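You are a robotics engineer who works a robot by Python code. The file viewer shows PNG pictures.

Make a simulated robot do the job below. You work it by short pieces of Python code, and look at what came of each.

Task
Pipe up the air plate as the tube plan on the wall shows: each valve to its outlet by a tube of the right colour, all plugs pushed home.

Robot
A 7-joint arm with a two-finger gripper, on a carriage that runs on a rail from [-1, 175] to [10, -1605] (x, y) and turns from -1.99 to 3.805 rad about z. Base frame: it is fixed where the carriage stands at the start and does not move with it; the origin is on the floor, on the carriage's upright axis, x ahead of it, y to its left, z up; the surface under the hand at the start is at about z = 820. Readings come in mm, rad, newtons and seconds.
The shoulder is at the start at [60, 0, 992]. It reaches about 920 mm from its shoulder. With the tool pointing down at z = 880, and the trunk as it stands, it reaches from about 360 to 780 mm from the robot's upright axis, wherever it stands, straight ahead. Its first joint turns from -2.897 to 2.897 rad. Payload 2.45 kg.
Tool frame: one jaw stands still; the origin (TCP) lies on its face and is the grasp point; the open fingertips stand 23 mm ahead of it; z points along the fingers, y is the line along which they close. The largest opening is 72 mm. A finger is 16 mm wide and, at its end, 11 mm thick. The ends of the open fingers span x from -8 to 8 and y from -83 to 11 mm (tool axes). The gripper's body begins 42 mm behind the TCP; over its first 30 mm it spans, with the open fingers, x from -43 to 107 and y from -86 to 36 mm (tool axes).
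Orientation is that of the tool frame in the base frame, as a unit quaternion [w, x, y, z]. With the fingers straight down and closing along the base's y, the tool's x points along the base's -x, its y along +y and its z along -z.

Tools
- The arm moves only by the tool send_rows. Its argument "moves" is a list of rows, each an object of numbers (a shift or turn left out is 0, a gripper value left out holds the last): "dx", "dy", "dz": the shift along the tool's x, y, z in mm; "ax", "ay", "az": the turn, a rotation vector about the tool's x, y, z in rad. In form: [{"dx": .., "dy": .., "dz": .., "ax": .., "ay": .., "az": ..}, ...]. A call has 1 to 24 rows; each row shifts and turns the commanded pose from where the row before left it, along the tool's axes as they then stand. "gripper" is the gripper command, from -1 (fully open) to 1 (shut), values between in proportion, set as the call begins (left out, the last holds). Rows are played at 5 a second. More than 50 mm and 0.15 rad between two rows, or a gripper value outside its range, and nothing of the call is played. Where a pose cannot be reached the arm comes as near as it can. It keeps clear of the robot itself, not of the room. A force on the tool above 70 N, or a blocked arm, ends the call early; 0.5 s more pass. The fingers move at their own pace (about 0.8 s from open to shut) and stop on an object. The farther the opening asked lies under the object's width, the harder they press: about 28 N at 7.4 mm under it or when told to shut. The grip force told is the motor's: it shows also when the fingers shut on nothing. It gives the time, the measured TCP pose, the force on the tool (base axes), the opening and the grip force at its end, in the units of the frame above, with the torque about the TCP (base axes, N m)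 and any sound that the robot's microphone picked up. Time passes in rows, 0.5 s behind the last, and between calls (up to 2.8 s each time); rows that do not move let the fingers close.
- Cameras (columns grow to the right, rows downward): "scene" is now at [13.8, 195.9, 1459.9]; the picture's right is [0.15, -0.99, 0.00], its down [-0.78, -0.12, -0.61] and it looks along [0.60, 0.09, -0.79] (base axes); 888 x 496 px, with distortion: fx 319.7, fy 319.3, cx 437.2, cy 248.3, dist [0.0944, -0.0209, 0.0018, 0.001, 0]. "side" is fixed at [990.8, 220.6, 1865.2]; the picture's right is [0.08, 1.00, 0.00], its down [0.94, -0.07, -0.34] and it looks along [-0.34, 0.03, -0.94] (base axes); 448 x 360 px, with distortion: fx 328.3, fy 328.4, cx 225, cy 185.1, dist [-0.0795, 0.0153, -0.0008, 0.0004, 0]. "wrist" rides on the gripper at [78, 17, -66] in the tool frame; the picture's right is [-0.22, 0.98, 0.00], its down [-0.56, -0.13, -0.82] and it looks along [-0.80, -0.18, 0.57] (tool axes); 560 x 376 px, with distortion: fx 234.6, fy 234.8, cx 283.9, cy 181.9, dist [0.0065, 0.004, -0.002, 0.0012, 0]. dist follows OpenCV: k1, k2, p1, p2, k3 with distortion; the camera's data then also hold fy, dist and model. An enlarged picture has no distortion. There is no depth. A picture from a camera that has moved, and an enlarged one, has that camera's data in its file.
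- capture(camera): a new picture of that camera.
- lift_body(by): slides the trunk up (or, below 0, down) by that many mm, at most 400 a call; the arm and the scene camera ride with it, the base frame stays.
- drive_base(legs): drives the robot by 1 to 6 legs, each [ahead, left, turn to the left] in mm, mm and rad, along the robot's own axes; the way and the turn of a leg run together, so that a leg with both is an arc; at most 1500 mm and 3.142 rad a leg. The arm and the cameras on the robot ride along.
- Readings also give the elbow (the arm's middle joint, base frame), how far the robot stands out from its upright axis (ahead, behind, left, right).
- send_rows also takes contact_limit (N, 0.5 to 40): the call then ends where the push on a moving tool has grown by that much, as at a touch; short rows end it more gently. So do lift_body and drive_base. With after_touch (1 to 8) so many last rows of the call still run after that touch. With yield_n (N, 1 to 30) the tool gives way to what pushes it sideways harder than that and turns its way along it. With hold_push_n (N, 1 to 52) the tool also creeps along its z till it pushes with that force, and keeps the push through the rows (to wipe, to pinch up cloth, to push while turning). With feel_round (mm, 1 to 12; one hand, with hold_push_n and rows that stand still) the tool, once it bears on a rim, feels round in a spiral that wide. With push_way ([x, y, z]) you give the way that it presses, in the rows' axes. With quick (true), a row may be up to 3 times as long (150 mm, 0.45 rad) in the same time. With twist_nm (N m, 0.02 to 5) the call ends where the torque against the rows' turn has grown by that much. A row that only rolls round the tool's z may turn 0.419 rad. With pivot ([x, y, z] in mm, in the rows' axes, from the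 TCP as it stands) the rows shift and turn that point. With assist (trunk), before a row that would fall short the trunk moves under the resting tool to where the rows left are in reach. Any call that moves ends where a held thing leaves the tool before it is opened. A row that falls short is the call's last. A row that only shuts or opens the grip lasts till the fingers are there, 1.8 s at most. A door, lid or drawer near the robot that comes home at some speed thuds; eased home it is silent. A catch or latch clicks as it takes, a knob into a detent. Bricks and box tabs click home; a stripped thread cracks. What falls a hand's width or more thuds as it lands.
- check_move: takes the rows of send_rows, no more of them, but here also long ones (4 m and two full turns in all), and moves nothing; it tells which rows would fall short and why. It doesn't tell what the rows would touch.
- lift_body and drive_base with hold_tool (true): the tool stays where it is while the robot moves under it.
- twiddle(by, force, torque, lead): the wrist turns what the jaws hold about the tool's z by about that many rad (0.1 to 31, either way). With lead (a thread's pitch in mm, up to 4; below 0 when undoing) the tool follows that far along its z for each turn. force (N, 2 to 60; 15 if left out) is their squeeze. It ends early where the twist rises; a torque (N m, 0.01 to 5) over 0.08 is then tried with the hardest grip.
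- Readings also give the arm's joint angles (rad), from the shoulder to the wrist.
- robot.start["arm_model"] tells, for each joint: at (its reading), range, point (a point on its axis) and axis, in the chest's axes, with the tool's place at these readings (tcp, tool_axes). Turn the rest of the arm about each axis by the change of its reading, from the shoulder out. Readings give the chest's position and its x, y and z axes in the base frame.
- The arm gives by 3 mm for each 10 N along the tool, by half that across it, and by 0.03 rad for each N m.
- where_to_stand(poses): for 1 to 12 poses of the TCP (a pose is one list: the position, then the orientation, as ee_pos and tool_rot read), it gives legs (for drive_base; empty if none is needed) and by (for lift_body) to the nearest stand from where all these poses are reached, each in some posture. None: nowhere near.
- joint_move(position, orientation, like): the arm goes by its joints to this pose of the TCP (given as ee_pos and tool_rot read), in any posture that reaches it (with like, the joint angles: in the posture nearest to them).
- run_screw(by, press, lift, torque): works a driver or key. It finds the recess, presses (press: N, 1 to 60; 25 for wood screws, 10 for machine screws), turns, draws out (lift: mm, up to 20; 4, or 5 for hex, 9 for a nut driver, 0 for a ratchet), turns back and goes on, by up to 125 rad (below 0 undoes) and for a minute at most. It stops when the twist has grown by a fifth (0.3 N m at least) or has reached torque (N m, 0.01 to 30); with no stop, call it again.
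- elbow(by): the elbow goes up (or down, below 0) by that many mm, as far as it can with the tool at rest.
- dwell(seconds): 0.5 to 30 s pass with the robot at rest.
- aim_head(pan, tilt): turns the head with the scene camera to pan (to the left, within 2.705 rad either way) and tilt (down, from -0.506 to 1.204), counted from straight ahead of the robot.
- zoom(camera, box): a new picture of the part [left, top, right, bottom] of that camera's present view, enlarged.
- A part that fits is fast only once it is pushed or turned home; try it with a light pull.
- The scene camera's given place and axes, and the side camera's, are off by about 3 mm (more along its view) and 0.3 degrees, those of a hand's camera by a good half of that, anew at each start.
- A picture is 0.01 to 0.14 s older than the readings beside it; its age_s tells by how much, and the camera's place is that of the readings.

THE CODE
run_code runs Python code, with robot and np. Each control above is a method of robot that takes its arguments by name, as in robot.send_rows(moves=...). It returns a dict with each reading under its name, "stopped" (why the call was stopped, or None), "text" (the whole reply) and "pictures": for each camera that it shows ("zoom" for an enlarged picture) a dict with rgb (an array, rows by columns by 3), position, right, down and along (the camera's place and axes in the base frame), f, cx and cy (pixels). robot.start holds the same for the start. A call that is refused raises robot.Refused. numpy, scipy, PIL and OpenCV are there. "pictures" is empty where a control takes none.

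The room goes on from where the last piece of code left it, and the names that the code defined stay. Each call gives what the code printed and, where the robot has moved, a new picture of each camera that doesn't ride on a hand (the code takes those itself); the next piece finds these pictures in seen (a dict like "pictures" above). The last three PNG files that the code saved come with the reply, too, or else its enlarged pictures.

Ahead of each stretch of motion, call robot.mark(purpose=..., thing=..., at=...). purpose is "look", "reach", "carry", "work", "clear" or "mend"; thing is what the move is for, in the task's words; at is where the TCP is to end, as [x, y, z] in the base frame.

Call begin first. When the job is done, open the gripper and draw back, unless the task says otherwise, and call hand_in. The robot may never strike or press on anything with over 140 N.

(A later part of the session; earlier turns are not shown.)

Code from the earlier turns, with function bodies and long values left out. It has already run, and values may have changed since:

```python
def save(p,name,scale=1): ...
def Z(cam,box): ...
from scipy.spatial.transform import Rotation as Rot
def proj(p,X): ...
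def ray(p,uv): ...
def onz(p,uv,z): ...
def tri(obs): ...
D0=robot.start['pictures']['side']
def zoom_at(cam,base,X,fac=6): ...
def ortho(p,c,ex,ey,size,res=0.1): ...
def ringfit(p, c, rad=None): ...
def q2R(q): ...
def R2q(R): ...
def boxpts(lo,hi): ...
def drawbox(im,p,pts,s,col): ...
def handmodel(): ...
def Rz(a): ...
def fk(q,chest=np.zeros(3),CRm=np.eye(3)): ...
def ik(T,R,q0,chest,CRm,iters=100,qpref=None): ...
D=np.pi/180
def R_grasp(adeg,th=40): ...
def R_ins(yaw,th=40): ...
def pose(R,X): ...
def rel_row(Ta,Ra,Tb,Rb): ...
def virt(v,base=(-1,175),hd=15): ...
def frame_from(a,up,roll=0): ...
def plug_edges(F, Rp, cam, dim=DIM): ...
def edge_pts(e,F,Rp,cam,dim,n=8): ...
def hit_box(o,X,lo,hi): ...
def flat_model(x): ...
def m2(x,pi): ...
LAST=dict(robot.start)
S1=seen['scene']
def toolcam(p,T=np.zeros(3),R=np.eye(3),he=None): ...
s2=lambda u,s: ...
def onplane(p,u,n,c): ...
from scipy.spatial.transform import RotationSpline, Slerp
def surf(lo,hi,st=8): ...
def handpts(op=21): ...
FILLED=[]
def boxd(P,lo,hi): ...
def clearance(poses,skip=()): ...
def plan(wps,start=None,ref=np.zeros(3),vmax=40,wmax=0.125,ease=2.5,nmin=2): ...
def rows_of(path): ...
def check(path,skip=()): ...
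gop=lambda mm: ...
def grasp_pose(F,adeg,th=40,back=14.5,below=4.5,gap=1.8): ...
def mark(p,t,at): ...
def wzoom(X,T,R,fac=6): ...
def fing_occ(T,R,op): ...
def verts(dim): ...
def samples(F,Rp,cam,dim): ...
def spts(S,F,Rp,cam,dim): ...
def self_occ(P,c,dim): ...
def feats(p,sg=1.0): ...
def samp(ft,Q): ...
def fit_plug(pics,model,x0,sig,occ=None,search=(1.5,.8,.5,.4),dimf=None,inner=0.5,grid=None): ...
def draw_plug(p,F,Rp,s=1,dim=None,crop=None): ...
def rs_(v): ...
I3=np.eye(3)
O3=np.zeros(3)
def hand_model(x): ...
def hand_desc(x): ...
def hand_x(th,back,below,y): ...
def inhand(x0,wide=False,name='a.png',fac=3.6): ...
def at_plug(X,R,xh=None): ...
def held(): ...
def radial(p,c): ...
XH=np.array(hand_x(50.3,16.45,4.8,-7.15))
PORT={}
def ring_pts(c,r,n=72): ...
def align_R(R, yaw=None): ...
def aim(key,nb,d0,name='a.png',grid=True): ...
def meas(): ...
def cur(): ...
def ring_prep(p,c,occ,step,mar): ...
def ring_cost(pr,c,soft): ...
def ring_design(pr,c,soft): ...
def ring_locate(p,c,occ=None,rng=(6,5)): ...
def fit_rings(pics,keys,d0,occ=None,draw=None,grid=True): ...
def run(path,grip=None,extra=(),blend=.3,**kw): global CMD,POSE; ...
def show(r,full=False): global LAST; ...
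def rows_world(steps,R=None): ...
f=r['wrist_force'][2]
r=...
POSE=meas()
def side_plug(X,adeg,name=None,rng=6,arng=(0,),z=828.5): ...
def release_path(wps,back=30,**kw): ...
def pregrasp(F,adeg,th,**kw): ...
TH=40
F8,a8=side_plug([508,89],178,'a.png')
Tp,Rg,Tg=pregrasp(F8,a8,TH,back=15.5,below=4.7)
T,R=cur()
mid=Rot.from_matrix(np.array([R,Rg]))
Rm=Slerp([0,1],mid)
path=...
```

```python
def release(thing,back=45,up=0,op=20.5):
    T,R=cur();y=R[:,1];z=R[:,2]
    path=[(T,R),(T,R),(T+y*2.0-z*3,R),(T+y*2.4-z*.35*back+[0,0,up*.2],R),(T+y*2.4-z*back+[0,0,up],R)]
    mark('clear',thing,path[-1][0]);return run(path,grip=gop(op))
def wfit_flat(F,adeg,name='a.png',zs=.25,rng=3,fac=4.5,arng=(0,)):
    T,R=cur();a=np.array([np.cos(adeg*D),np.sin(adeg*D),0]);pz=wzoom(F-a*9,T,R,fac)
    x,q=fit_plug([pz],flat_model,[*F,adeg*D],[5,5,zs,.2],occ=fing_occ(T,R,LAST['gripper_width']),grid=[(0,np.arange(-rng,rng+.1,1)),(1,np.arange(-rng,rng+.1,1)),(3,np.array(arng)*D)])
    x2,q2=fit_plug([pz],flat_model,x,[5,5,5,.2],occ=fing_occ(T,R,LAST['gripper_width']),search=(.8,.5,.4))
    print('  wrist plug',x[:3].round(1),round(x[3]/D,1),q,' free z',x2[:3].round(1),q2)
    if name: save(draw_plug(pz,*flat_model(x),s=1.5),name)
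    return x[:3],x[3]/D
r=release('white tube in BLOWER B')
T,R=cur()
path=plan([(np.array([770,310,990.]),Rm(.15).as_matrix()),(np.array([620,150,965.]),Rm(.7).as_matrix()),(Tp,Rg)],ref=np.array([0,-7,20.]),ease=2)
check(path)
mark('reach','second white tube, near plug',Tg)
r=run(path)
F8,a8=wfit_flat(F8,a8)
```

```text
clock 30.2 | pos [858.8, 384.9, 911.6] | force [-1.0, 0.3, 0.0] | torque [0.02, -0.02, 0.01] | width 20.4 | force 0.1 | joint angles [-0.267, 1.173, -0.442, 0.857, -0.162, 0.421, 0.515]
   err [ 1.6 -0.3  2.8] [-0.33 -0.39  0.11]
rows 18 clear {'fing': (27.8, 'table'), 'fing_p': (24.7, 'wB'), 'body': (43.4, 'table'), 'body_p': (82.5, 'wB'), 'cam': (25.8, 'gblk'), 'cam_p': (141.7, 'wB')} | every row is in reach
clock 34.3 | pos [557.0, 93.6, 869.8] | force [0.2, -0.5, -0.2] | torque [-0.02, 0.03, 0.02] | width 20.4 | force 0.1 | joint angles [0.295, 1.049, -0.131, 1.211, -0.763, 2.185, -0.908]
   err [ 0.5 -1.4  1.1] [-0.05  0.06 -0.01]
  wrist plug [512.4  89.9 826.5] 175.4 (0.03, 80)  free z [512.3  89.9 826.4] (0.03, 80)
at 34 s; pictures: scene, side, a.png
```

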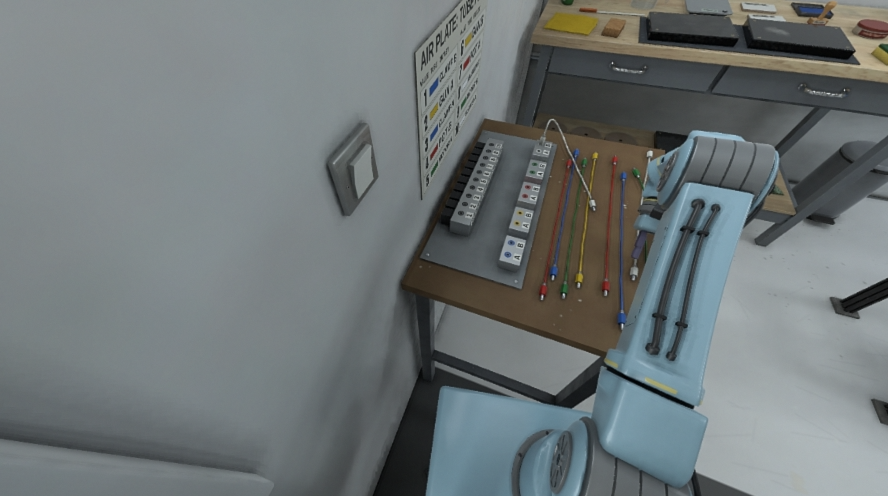

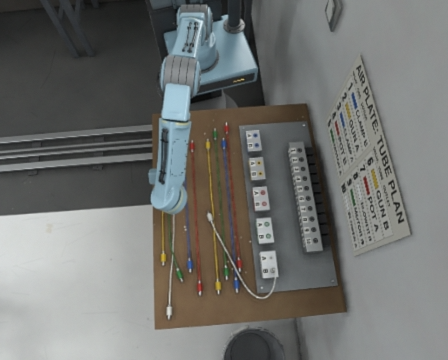

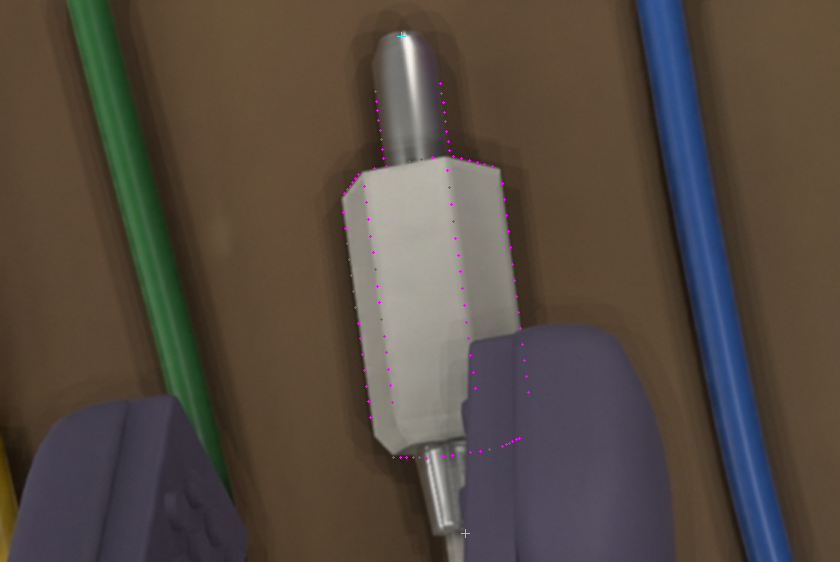

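```python
def descend(F,adeg,th,back=15.5,below=4.7,gap=2.2):
    Tg,Rg,a=grasp_pose(F,adeg,th,back=back,below=below,gap=gap)
    T,R=cur();path=plan([(Tg,Rg)],vmax=14,ease=1.5)
    r=run(path,contact_limit=4)
    T,R=cur();a=np.array([np.cos(adeg*D),np.sin(adeg*D),0]);at=R.T@a
    x0=hand_x(np.arctan2(at[0],at[2])/D,back,below,-7.5-gap)
    pz=wzoom(hand_model(x0)[0]-hand_model(x0)[1][:,2]*8,O3,I3,3.6)
    x,q=fit_plug([pz],hand_model,x0,[3,3,3,.004,.05,.01],occ=fing_occ(O3,I3,20.3),grid=[(1,np.arange(-2,2.1,1)),(2,np.arange(-3,3.1,1))]);print('  between',hand_desc(x),q)
    save(draw_plug(pz,*hand_model(x),s=1.2),'a.png')
    return x
def grip(x0,name='b.png'):
    global XH,REF
    r=robot.send_rows(moves=[{}],gripper=1);show(r)
    wdt=r['gripper_width'];xx=np.array(x0,float);xx[1]=-(wdt/2+.35);xx[4]=0
    F,Rp=hand_model(xx);pz=wzoom(F-Rp[:,2]*8,O3,I3,3.6)
    x,q=fit_plug([pz],hand_model,xx,[.3,.6,.3,.003,.01,.1],occ=fing_occ(O3,I3,wdt),grid=[(1,np.arange(-1,1.1,.5)),(2,np.arange(-1,1.1,.5))])
    print('  gripped',hand_desc(x),q);XH=x;REF=pz
    save(draw_plug(pz,*hand_model(x),s=1.2),name)
x=descend(F8,a8,TH)
grip(x)
```

```text
clock 36.0 | pos [541.1, 96.7, 843.3] | force [0.1, 1.5, -0.2] | torque [0.0, 0.05, 0.02] | width 20.4 | force 0.1 | joint angles [0.297, 1.056, -0.127, 1.295, -0.672, 2.049, -0.826]
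   err [ 0.1 -0.6  0.6] [0.44 0.19 0.07]
  between back 14.91 below 4.69 y -9.50 th 39.82 side -0.05 roll 0.5 (0.019, 80)
clock 36.6 | pos [541.1, 96.7, 843.4] | force [0.4, -0.7, 0.2] | torque [-0.03, -0.01, 0.04] | width 13.5 | force 28.4 | joint angles [0.297, 1.056, -0.127, 1.295, -0.672, 2.049, -0.826]
    None ['mean force: [0.19, -0.22, -0.3]']
  gripped back 14.88 below 4.61 y -6.94 th 39.84 side 0.63 roll 0.4 (0.013, 64)
at 37 s; pictures: scene, side, a.png, b.png
```

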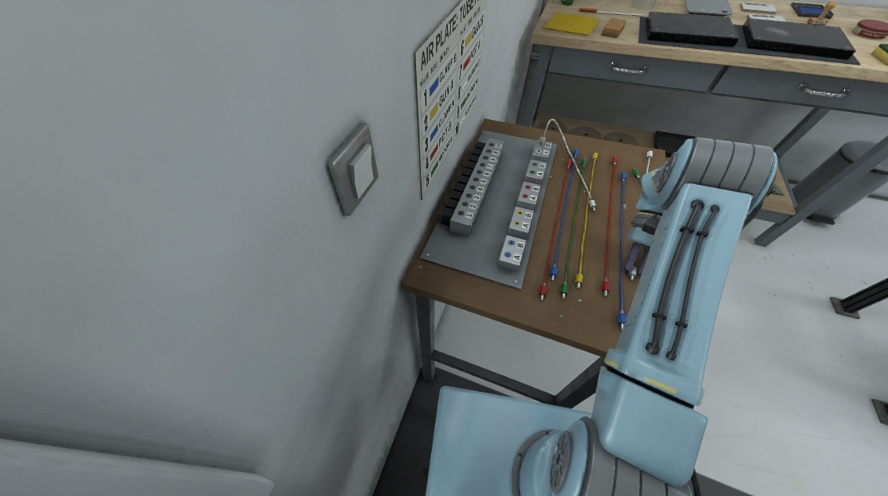

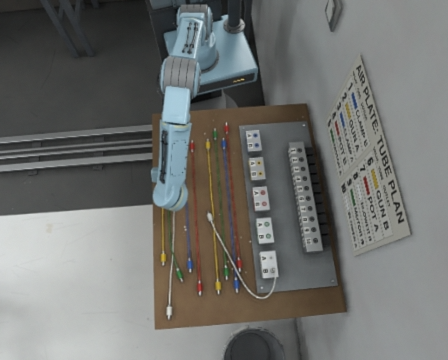

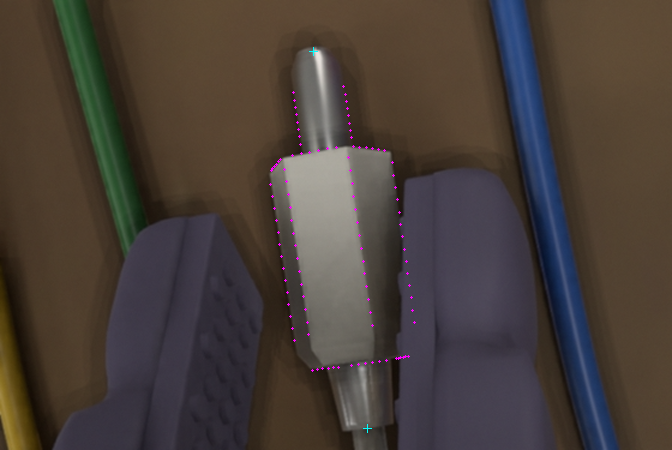

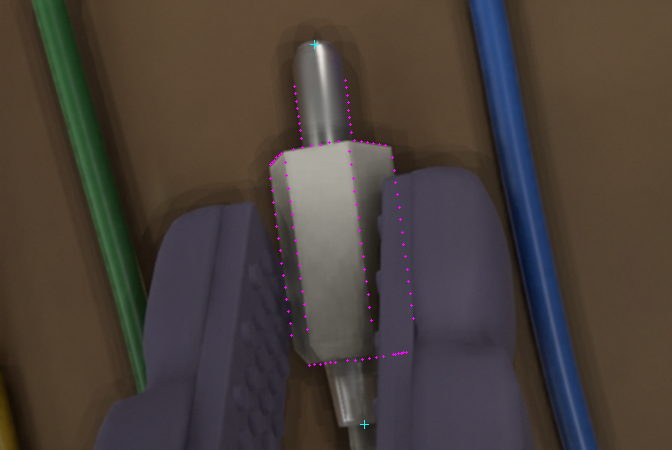

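```python
F0,_=held();T,R=cur();Rt=R_ins(0,TH);Rm=Slerp([0,1],Rot.from_matrix(np.array([R,Rt])))
wps=[at_plug(F0+[-2,3,45],Rm(.08).as_matrix()),at_plug([495,160,1010],Rm(.58).as_matrix()),at_plug([480,178,1175],Rt)]
path=plan(wps,ref=hand_model(XH)[0],vmax=26,wmax=.11);check(path)
mark('carry','second white tube to BLOWER A',path[-1][0])
r=run(path)
save(Z('side',[140,100,330,330]),'b.png',2.5)
save(Z('scene',[520,100,740,260]),'a.png',1.5)
```

```text
rows 19 clear {'fing': (1.8, 'table'), 'fing_p': (413.9, 'wB'), 'body': (17.2, 'table'), 'body_p': (304.1, 'wB'), 'cam': (121.9, 'table'), 'cam_p': (424.0, 'wB')} | every row is in reach
clock 40.9 | pos [461.2, 187.4, 1202.6] | force [1.0, -0.6, -0.4] | torque [0.0, 0.04, 0.0] | width 13.5 | force 27.6 | joint angles [0.113, -0.18, -0.066, 2.04, -0.237, 0.677, -0.113]
   err [-2.5  2.6  0.2] [-0.58 -0.13 -0.09]
at 41 s; pictures: scene, side, b.png, a.png
```

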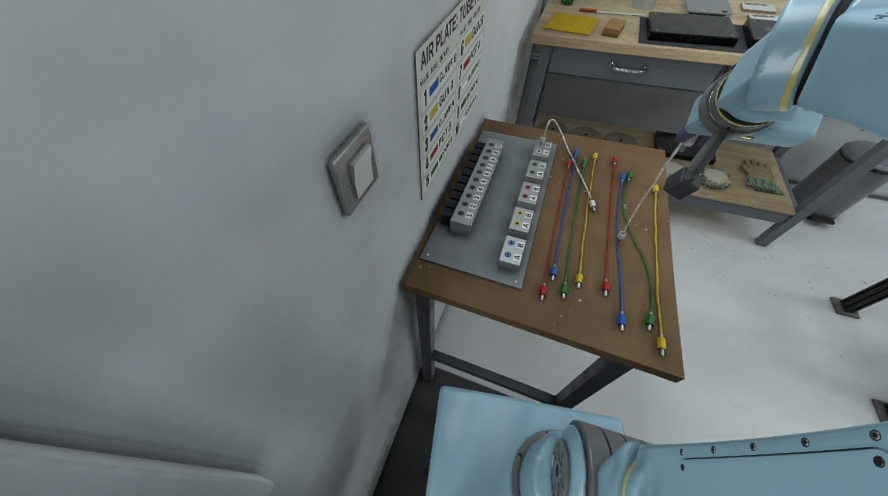

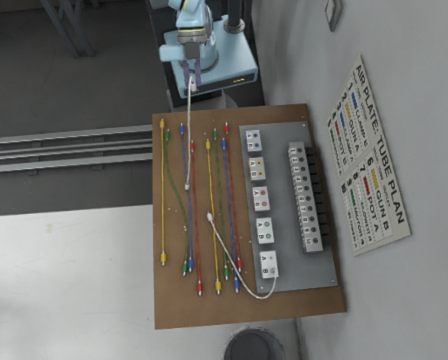

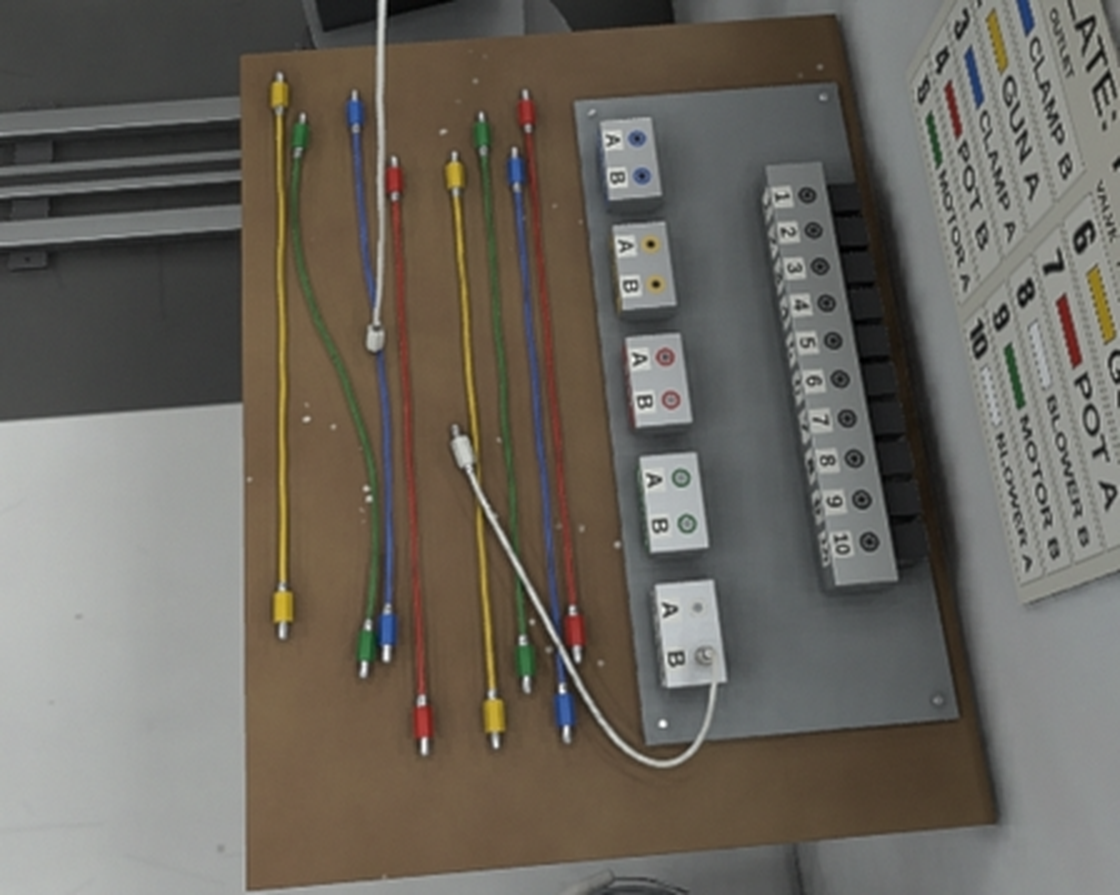

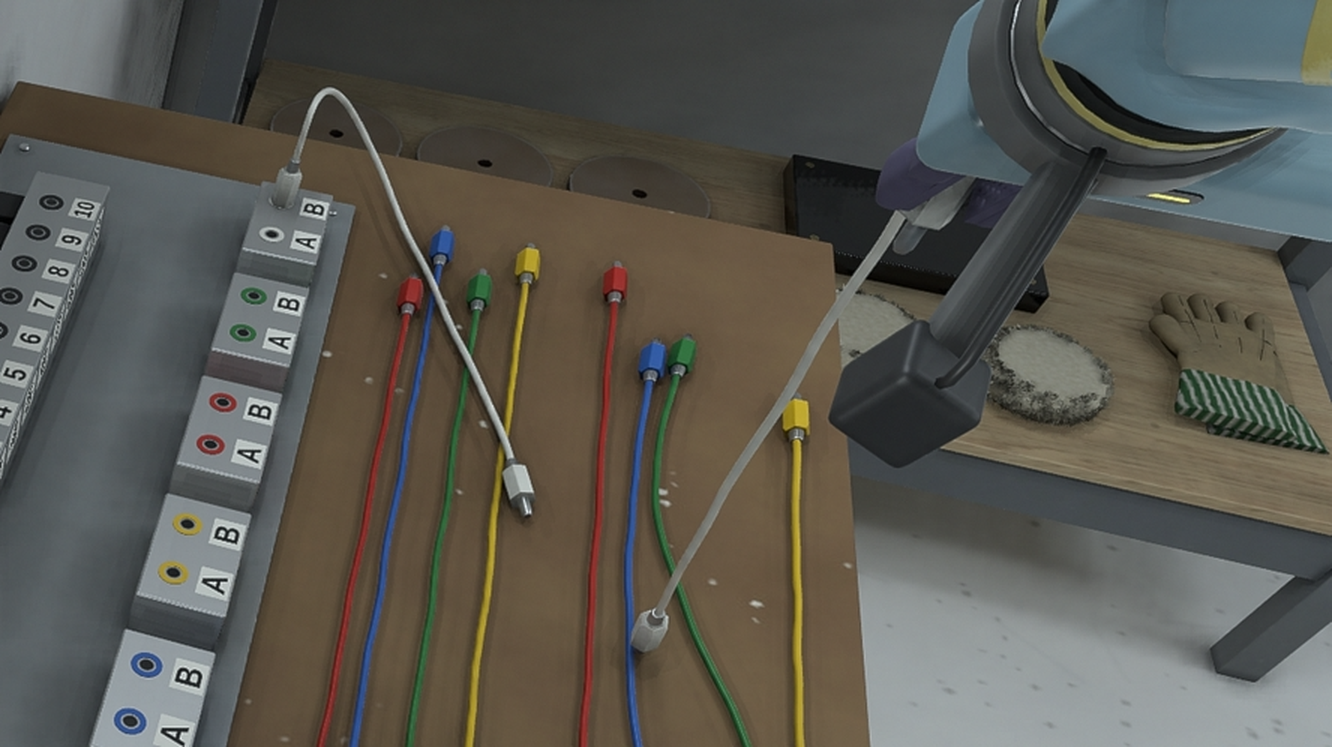

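```python
S=robot.capture(camera='scene')['pictures']['scene'];Dd=robot.capture(camera='side')['pictures']['side']
X,_=tri([(S,(621,235)),(Dd,(187,187))]);print(X,_)
a_=zoom_at('scene',S1,X);b_=zoom_at('side',D0,X)
save(np.hstack([a_['rgb'][60:420,220:670],b_['rgb']]),'a.png',1.6)
print(a_['rgb'].shape,b_['rgb'].shape)
```

```text
[614.72379617 124.56145888 840.45717331] [1.96, 1.96]
Traceback (most recent call last):
  File "code44", line 5, in <module>
    save(np.hstack([a_['rgb'][60:420,220:670],b_['rgb']]),'a.png',1.6)
         ~~~~~~~~~^^^^^^^^^^^^^^^^^^^^^^^^^^^^^^^^^^^^^^^
ValueError: all the input array dimensions except for the concatenation axis must match exactly, but along dimension 0, the array at index 0 has size 360 and the array at index 1 has size 358
at 41 s; pictures: 309_zoom.png, 310_zoom.png
```

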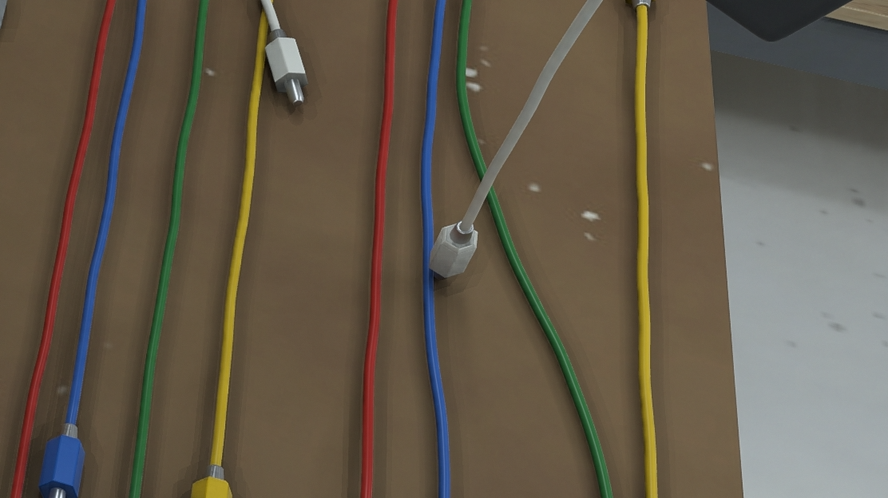

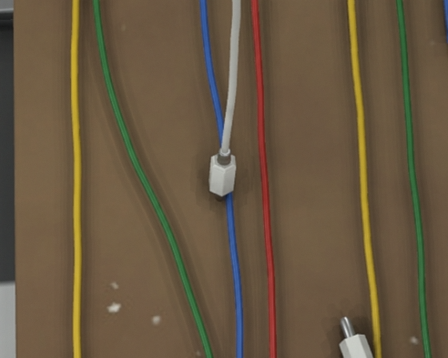

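```python
DW=np.array([1.,-1.5,.5])
Rw=align_R(R_ins(4,TH))
wps=[at_plug([490,205,1208],R_ins(5,TH)),at_plug([560,235,1168],R_ins(10,TH)),at_plug([690,250,1120],R_ins(10,TH)),at_plug([800,310,1020],R_ins(7,TH)),at_plug(PORT['wA']+DW+[-8,-6,75],Rw),at_plug(PORT['wA']+DW+[0,0,25],Rw)]
path=plan(wps,ref=hand_model(XH)[0],vmax=32,wmax=.11,ease=2.5);check(path)
mark('carry','second white tube to BLOWER A',path[-1][0])
r=run(path)
d=aim('wA',['wB'][:0],DW)
save(Z('side',[140,150,330,330]),'b.png',2.5)
w=robot.capture(camera='wrist')['pictures']['wrist'];save(w,'c.png',1.5)
```

```text
rows 22 clear {'fing': (29.8, 'wblk'), 'fing_p': (30.1, 'wB'), 'body': (73.3, 'gblk'), 'body_p': (81.2, 'wB'), 'cam': (37.5, 'rblk'), 'cam_p': (150.1, 'wB')} | every row is in reach
clock 46.1 | pos [852.4, 377.6, 911.4] | force [-0.5, 1.0, 0.0] | torque [0.0, -0.01, -0.02] | width 13.5 | force 27.6 | joint angles [-0.143, 1.152, -0.25, 0.777, -0.04, 0.635, 0.003]
   err [0.3 2.4 1.4] [0.29 0.21 0.27]
  d [ 2.35 -2.32 -3.54] (0.469, [0.86]) F-port [-1.33  1.74 29.37] axis [-0.004  0.005 -1.   ]
at 46 s; pictures: scene, side, a.png, b.png, c.png
```

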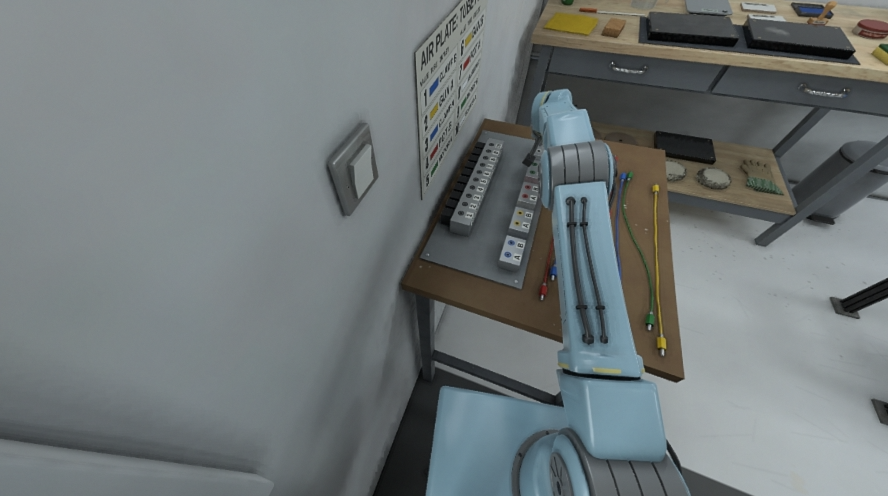

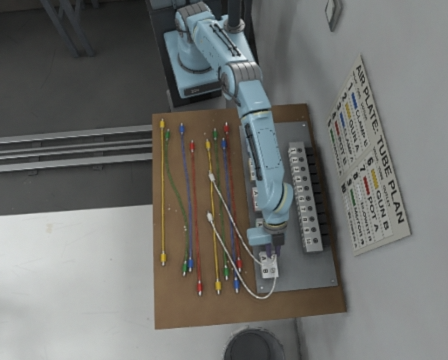

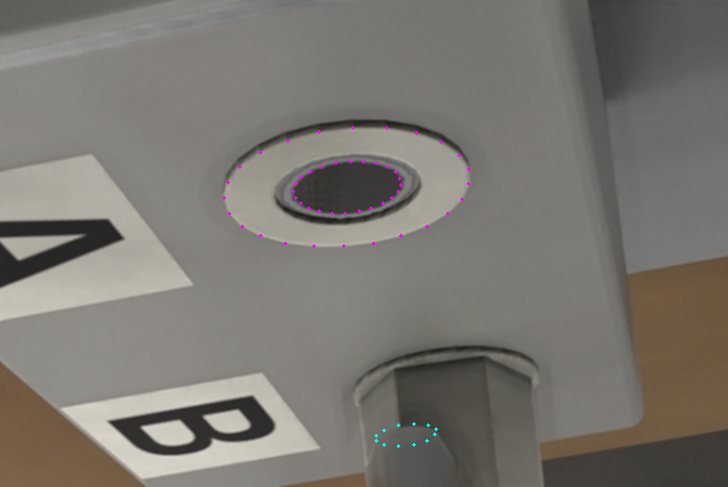

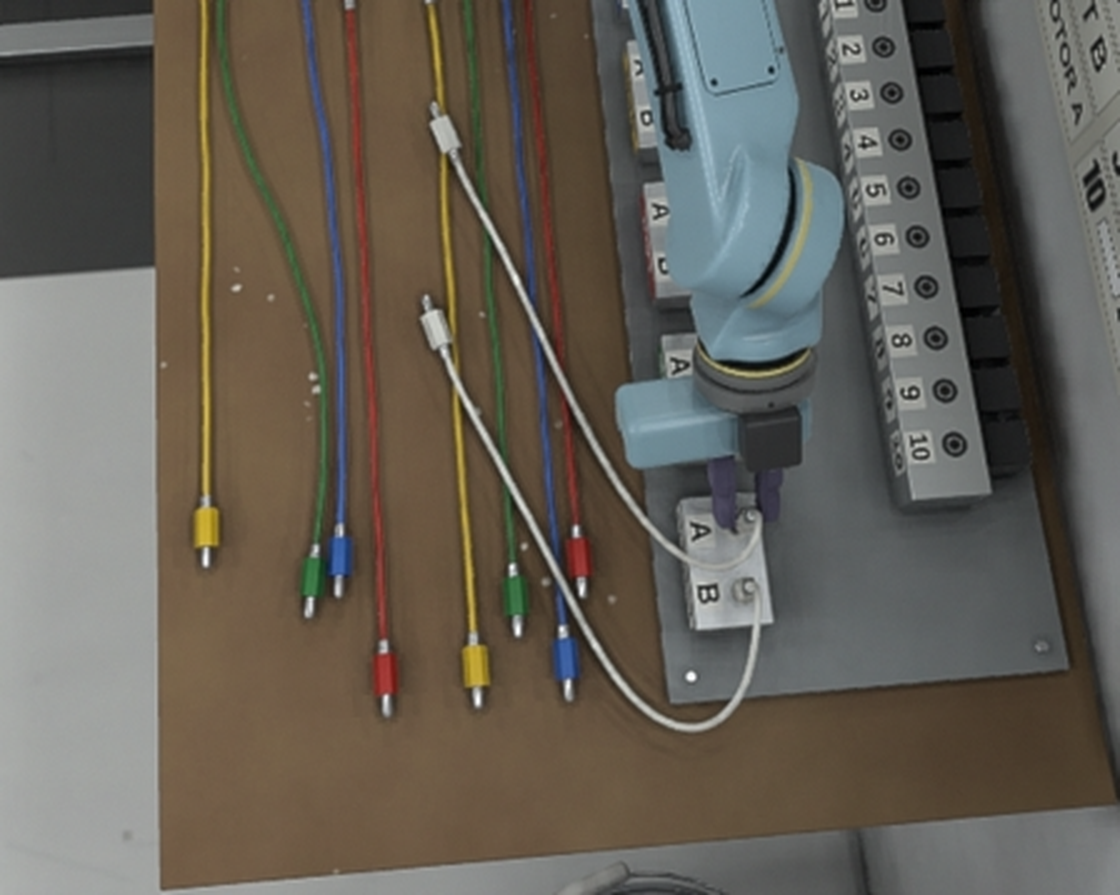

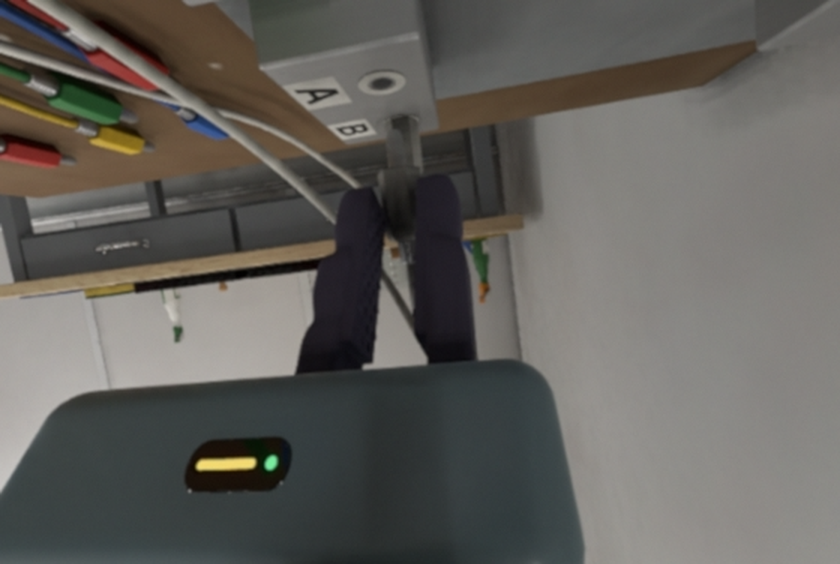

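```python
d=aim('wA',[],d)
def slip(name='c.png'):
    F,Rp=hand_model(XH);pz=wzoom(F-Rp[:,2]*8,O3,I3,3.6)
    x,q=fit_plug([pz],hand_model,XH,[.4,.4,.4,.004,.01,.1],occ=fing_occ(O3,I3,LAST['gripper_width']),search=(.8,.5,.4))
    print('  now',hand_desc(x),q)
    p2=dict(pz);p2['rgb']=np.clip(pz['rgb']*(140/np.percentile(pz['rgb'],75)),0,255).astype(np.uint8)
    if name: save(draw_plug(p2,*hand_model(XH),s=1.3),name)
    return x
slip()
```

```text
d [ 2.22 -2.29 -3.46] (0.476, [0.9]) F-port [-1.2   1.71 29.3 ] axis [-0.004  0.005 -1.   ]
  now back 14.89 below 4.23 y -7.09 th 39.90 side 0.66 roll 0.6 (0.022, 60)
at 46 s; pictures: a.png, c.png
```

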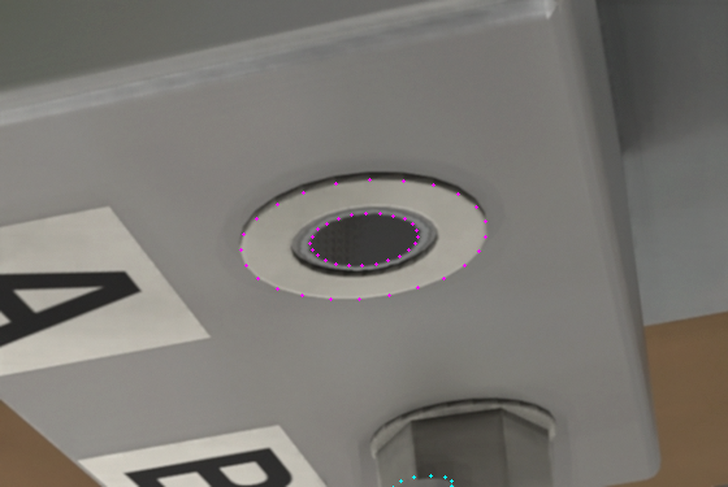

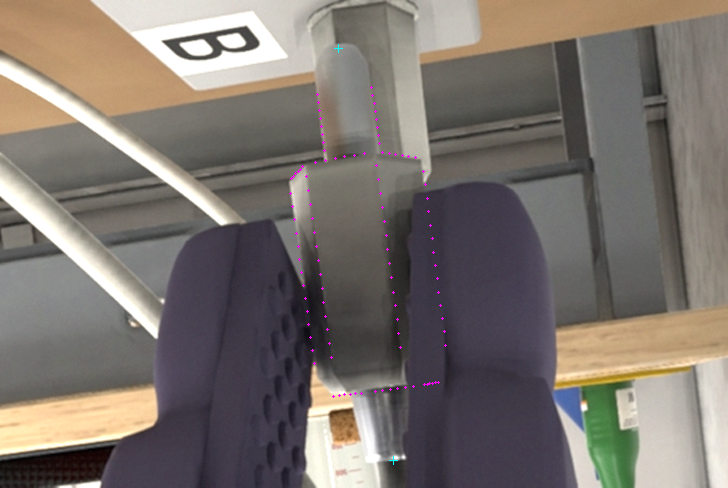

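```python
def approach(key,d,h=16.5,nb=(),name='a.png'):
    T,R=cur();path=plan([at_plug(PORT[key]+d+[0,0,h],align_R(R))],vmax=7,ease=1);path.append(path[-1])
    r=run(path,contact_limit=5)
    return aim(key,nb,d,name=name)
def push(key,d,thing,depth=-10.5,name='b.png'):
    global POSE
    T,R=cur();Pp=PORT[key]+d;h0=(held()[0]-Pp)[2]
    hs=[min(h0-1,13.8),10.5,6.5,2.5,-1.5,-5,-8,depth,depth]
    path=[(T,R)]+[at_plug(Pp+[0,0,h],R) for h in hs]
    mark('work',thing,at_plug(Pp,R)[0])
    r=run(path,contact_limit=20)
    POSE=(at_plug(Pp,R)[0],meas()[1]) if 'snap' in r['text'] else meas()
    save(wzoom(hand_model(XH)[0],O3,I3,4),name,1.3)
    return r
def pull(thing,name='c.png'):
    f=LAST['wrist_force'][2];T,R=cur();up=f/1.5+3.2
    mark('work','light pull on '+thing,T)
    r=robot.send_rows(moves=rows_world([[0,0,up/3]]*3)+[{},{}]);show(r)
    save(wzoom(hand_model(XH)[0],O3,I3,4),name,1.3)
    return r
d=approach('wA',d)
e=(held()[0]-PORT['wA']-d)
if np.hypot(*e[:2])<2:
    r=push('wA',d,'white tube plug into BLOWER A')
```

```text
clock 47.2 | pos [851.4, 377.8, 899.0] | force [0.0, 0.3, -1.1] | torque [-0.03, -0.01, -0.01] | width 13.5 | force 28.1 | joint angles [-0.15, 1.169, -0.262, 0.782, -0.038, 0.609, 0.026]
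   err [-1.9  3.4  1.5] [-0.16 -0.03 -0.41]
  d [ 2.61 -2.09 -2.84] (0.726, [0.86]) F-port [-0.99  0.63 16.35] axis [ 0.    -0.003 -1.   ]
clock 49.1 | pos [851.5, 377.4, 883.0] | force [-6.2, 0.4, 15.1] | torque [-0.04, -0.14, 0.0] | width 13.5 | force 28.2 | joint angles [-0.15, 1.19, -0.262, 0.798, -0.028, 0.553, 0.047]
    None ['heard: snap']
   err [-2.2  2.6 11.9] [-0.08 -0.77 -0.03]
at 49 s; pictures: scene, side, a.png, b.png
```

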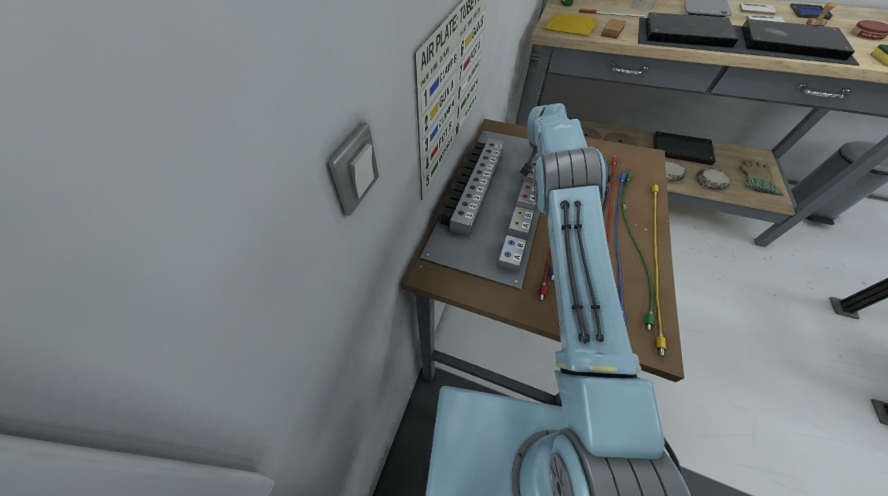

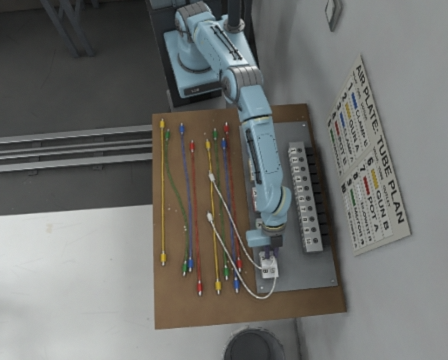

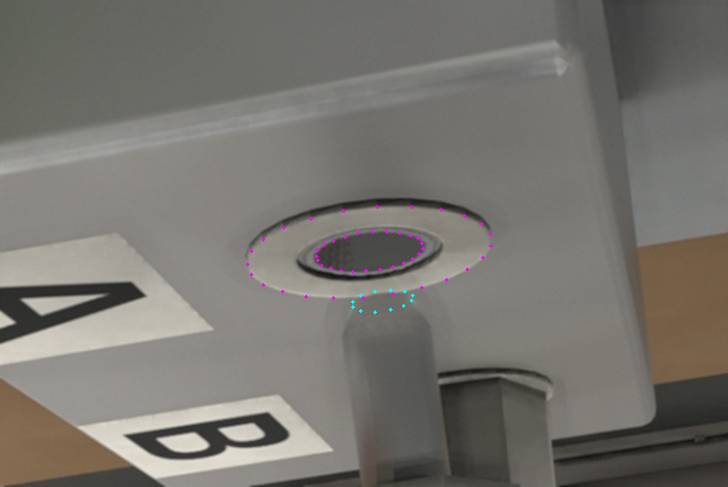

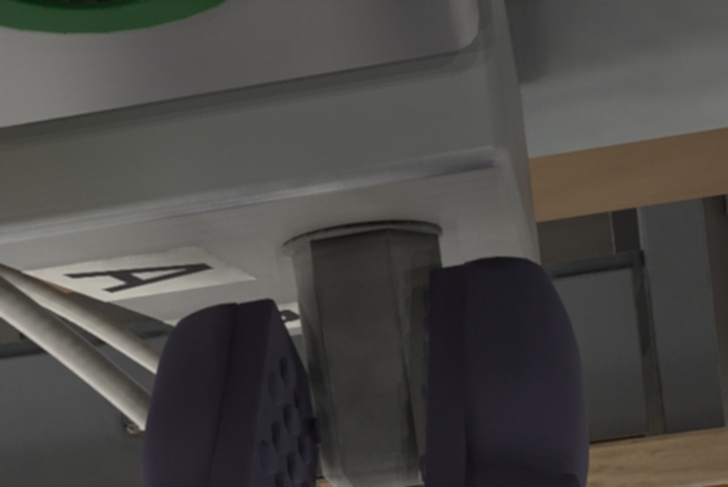

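```python
r=pull('the plug in BLOWER A')
FILLED.append('wA')
def side_xy(u,box_pic,s,z=828.5): return onz(box_pic,s2(u,s),z)
zb=Z('side',[140,150,330,330])
X=side_xy((437,116),zb,2.5);X2=side_xy((452,153),zb,2.5);ad=np.degrees(np.arctan2(*(X-X2)[1::-1]));print(X,ad)
FL,aL=side_plug(X,ad,'a.png',z=831,rng=4.5,arng=(-6,0,6))
```

```text
clock 50.2 | pos [852.7, 376.0, 884.2] | force [-3.5, 0.9, -2.7] | torque [0.09, 0.08, 0.02] | width 13.5 | force 28.2 | joint angles [-0.145, 1.192, -0.255, 0.778, -0.033, 0.592, 0.031]
    None ['mean force: [-4.15, 1.73, -1.87]']
[566.53299399 201.47531587 828.5       ] -162.96657671830712
  side plug [571.1 203.3 831. ] -162.7 (0.093, 80)
at 50 s; pictures: scene, side, c.png, a.png
```

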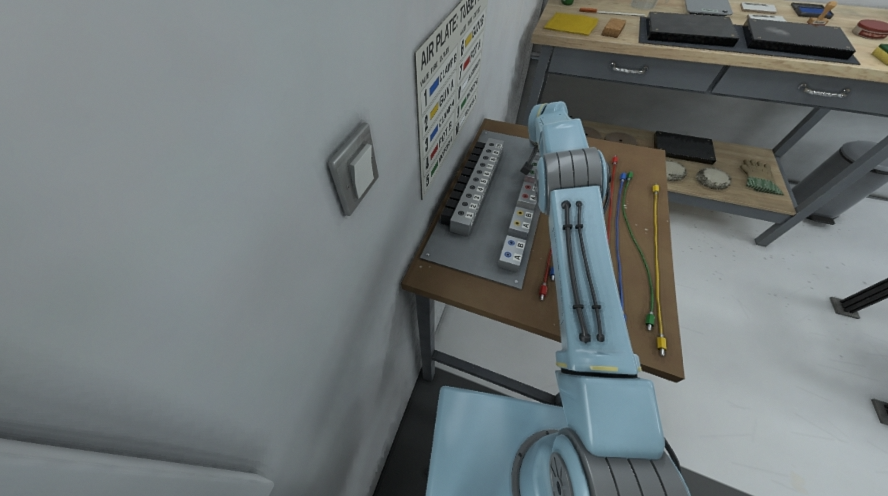

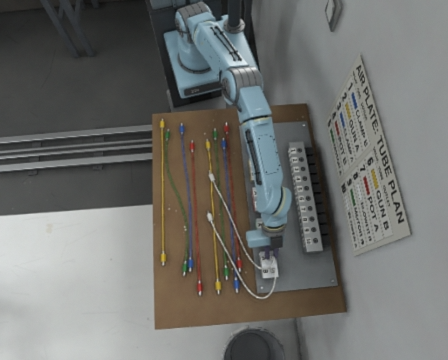

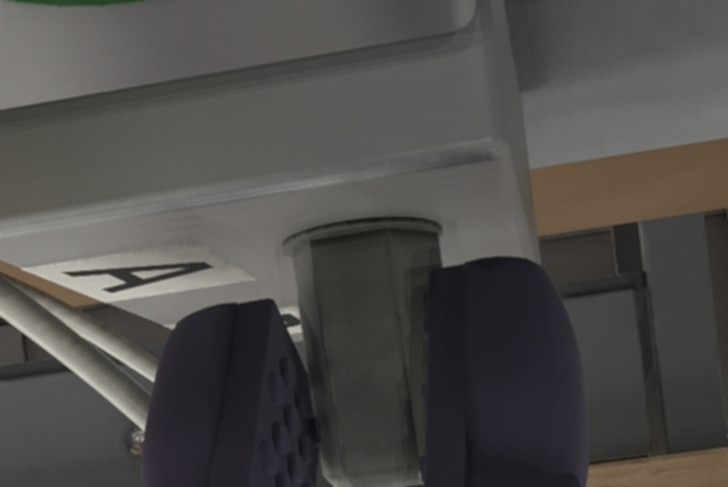

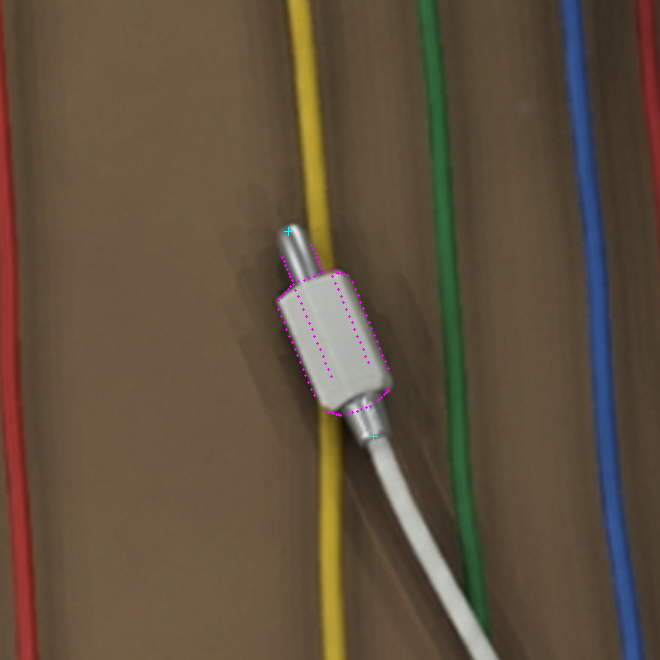

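```python
r=release('second white tube in BLOWER A')
Tp,Rg,Tg=pregrasp(FL+[0,0,1.5],aL,TH,back=15.5,below=4.7)
T,R=cur();Rm=Slerp([0,1],Rot.from_matrix(np.array([R,Rg])))
path=plan([(np.array([745,335,975.]),Rm(.22).as_matrix()),(np.array([660,250,935.]),Rm(.75).as_matrix()),(Tp,Rg)],ref=np.array([0,-7,20.]),ease=2);path.append(path[-1])
check(path)
mark('reach','second white tube, loose plug',Tg)
r=run(path)
def free_model(x): return np.array(x[:3]),frame_from([np.cos(x[3])*np.cos(x[4]),np.sin(x[3])*np.cos(x[4]),np.sin(x[4])],[0,0,1],x[5])
def wfit_free(F,adeg,name='a.png',rng=3,fac=4.5,zs=3,pitch=0,rolls=(0,-20,20)):
    T,R=cur();a=np.array([np.cos(adeg*D),np.sin(adeg*D),0]);pz=wzoom(F-a*9,T,R,fac);oc=fing_occ(T,R,LAST['gripper_width']);best=None
    for ro in rolls:
        x,q=fit_plug([pz],free_model,[*F,adeg*D,pitch*D,ro*D],[5,5,zs,.2,.1,.3],occ=oc,grid=[(0,np.arange(-rng,rng+.1,1)),(1,np.arange(-rng,rng+.1,1))],search=(1.5,.8,.8,.5,.4))
        print('  wrist plug',x[:3].round(1),(x[3:]/D).round(1),q)
        if best is None or q[0]/q[1]**2<best[0]: best=(q[0]/q[1]**2,x)
    x=best[1]
    if name: save(draw_plug(pz,*free_model(x),s=1.5),name)
    return x
xl=wfit_free(FL+[0,0,1.5],aL)
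save(zoom_at('scene',S1,FL),'b.png',1.5)
```

```text
clock 52.1 | pos [822.8, 376.6, 918.2] | force [-1.0, 0.2, 0.8] | torque [0.01, 0.02, 0.04] | width 20.3 | force 0.1 | joint angles [-0.178, 1.04, -0.255, 1.009, -0.016, 0.49, 0.054]
   err [-1.5  0.8  2.5] [0.52 0.53 0.19]
rows 16 clear {'fing': (31.8, 'table'), 'fing_p': (20.8, 'wA'), 'body': (47.4, 'table'), 'body_p': (79.1, 'wA'), 'cam': (42.8, 'rblk'), 'cam_p': (141.3, 'wA')} | every row is in reach
clock 55.7 | pos [611.4, 223.6, 875.1] | force [0.8, 0.1, 0.0] | torque [-0.02, -0.01, -0.02] | width 20.3 | force 0.1 | joint angles [-0.01, 1.185, -0.255, 0.895, -0.974, 2.498, -1.274]
   err [ 0.2 -1.7  2.4] [-0.41  0.22  0.08]
  wrist plug [572.  204.5 830.6] [-162.3    7.1   15.2] (0.024, 78)
  wrist plug [575.9 208.6 844. ] [-160.9   -0.9  -24. ] (0.054, 62)
  wrist plug [572.  204.5 830.6] [-162.3    7.1   15.2] (0.023, 78)
at 56 s; pictures: scene, side, a.png, b.png
```

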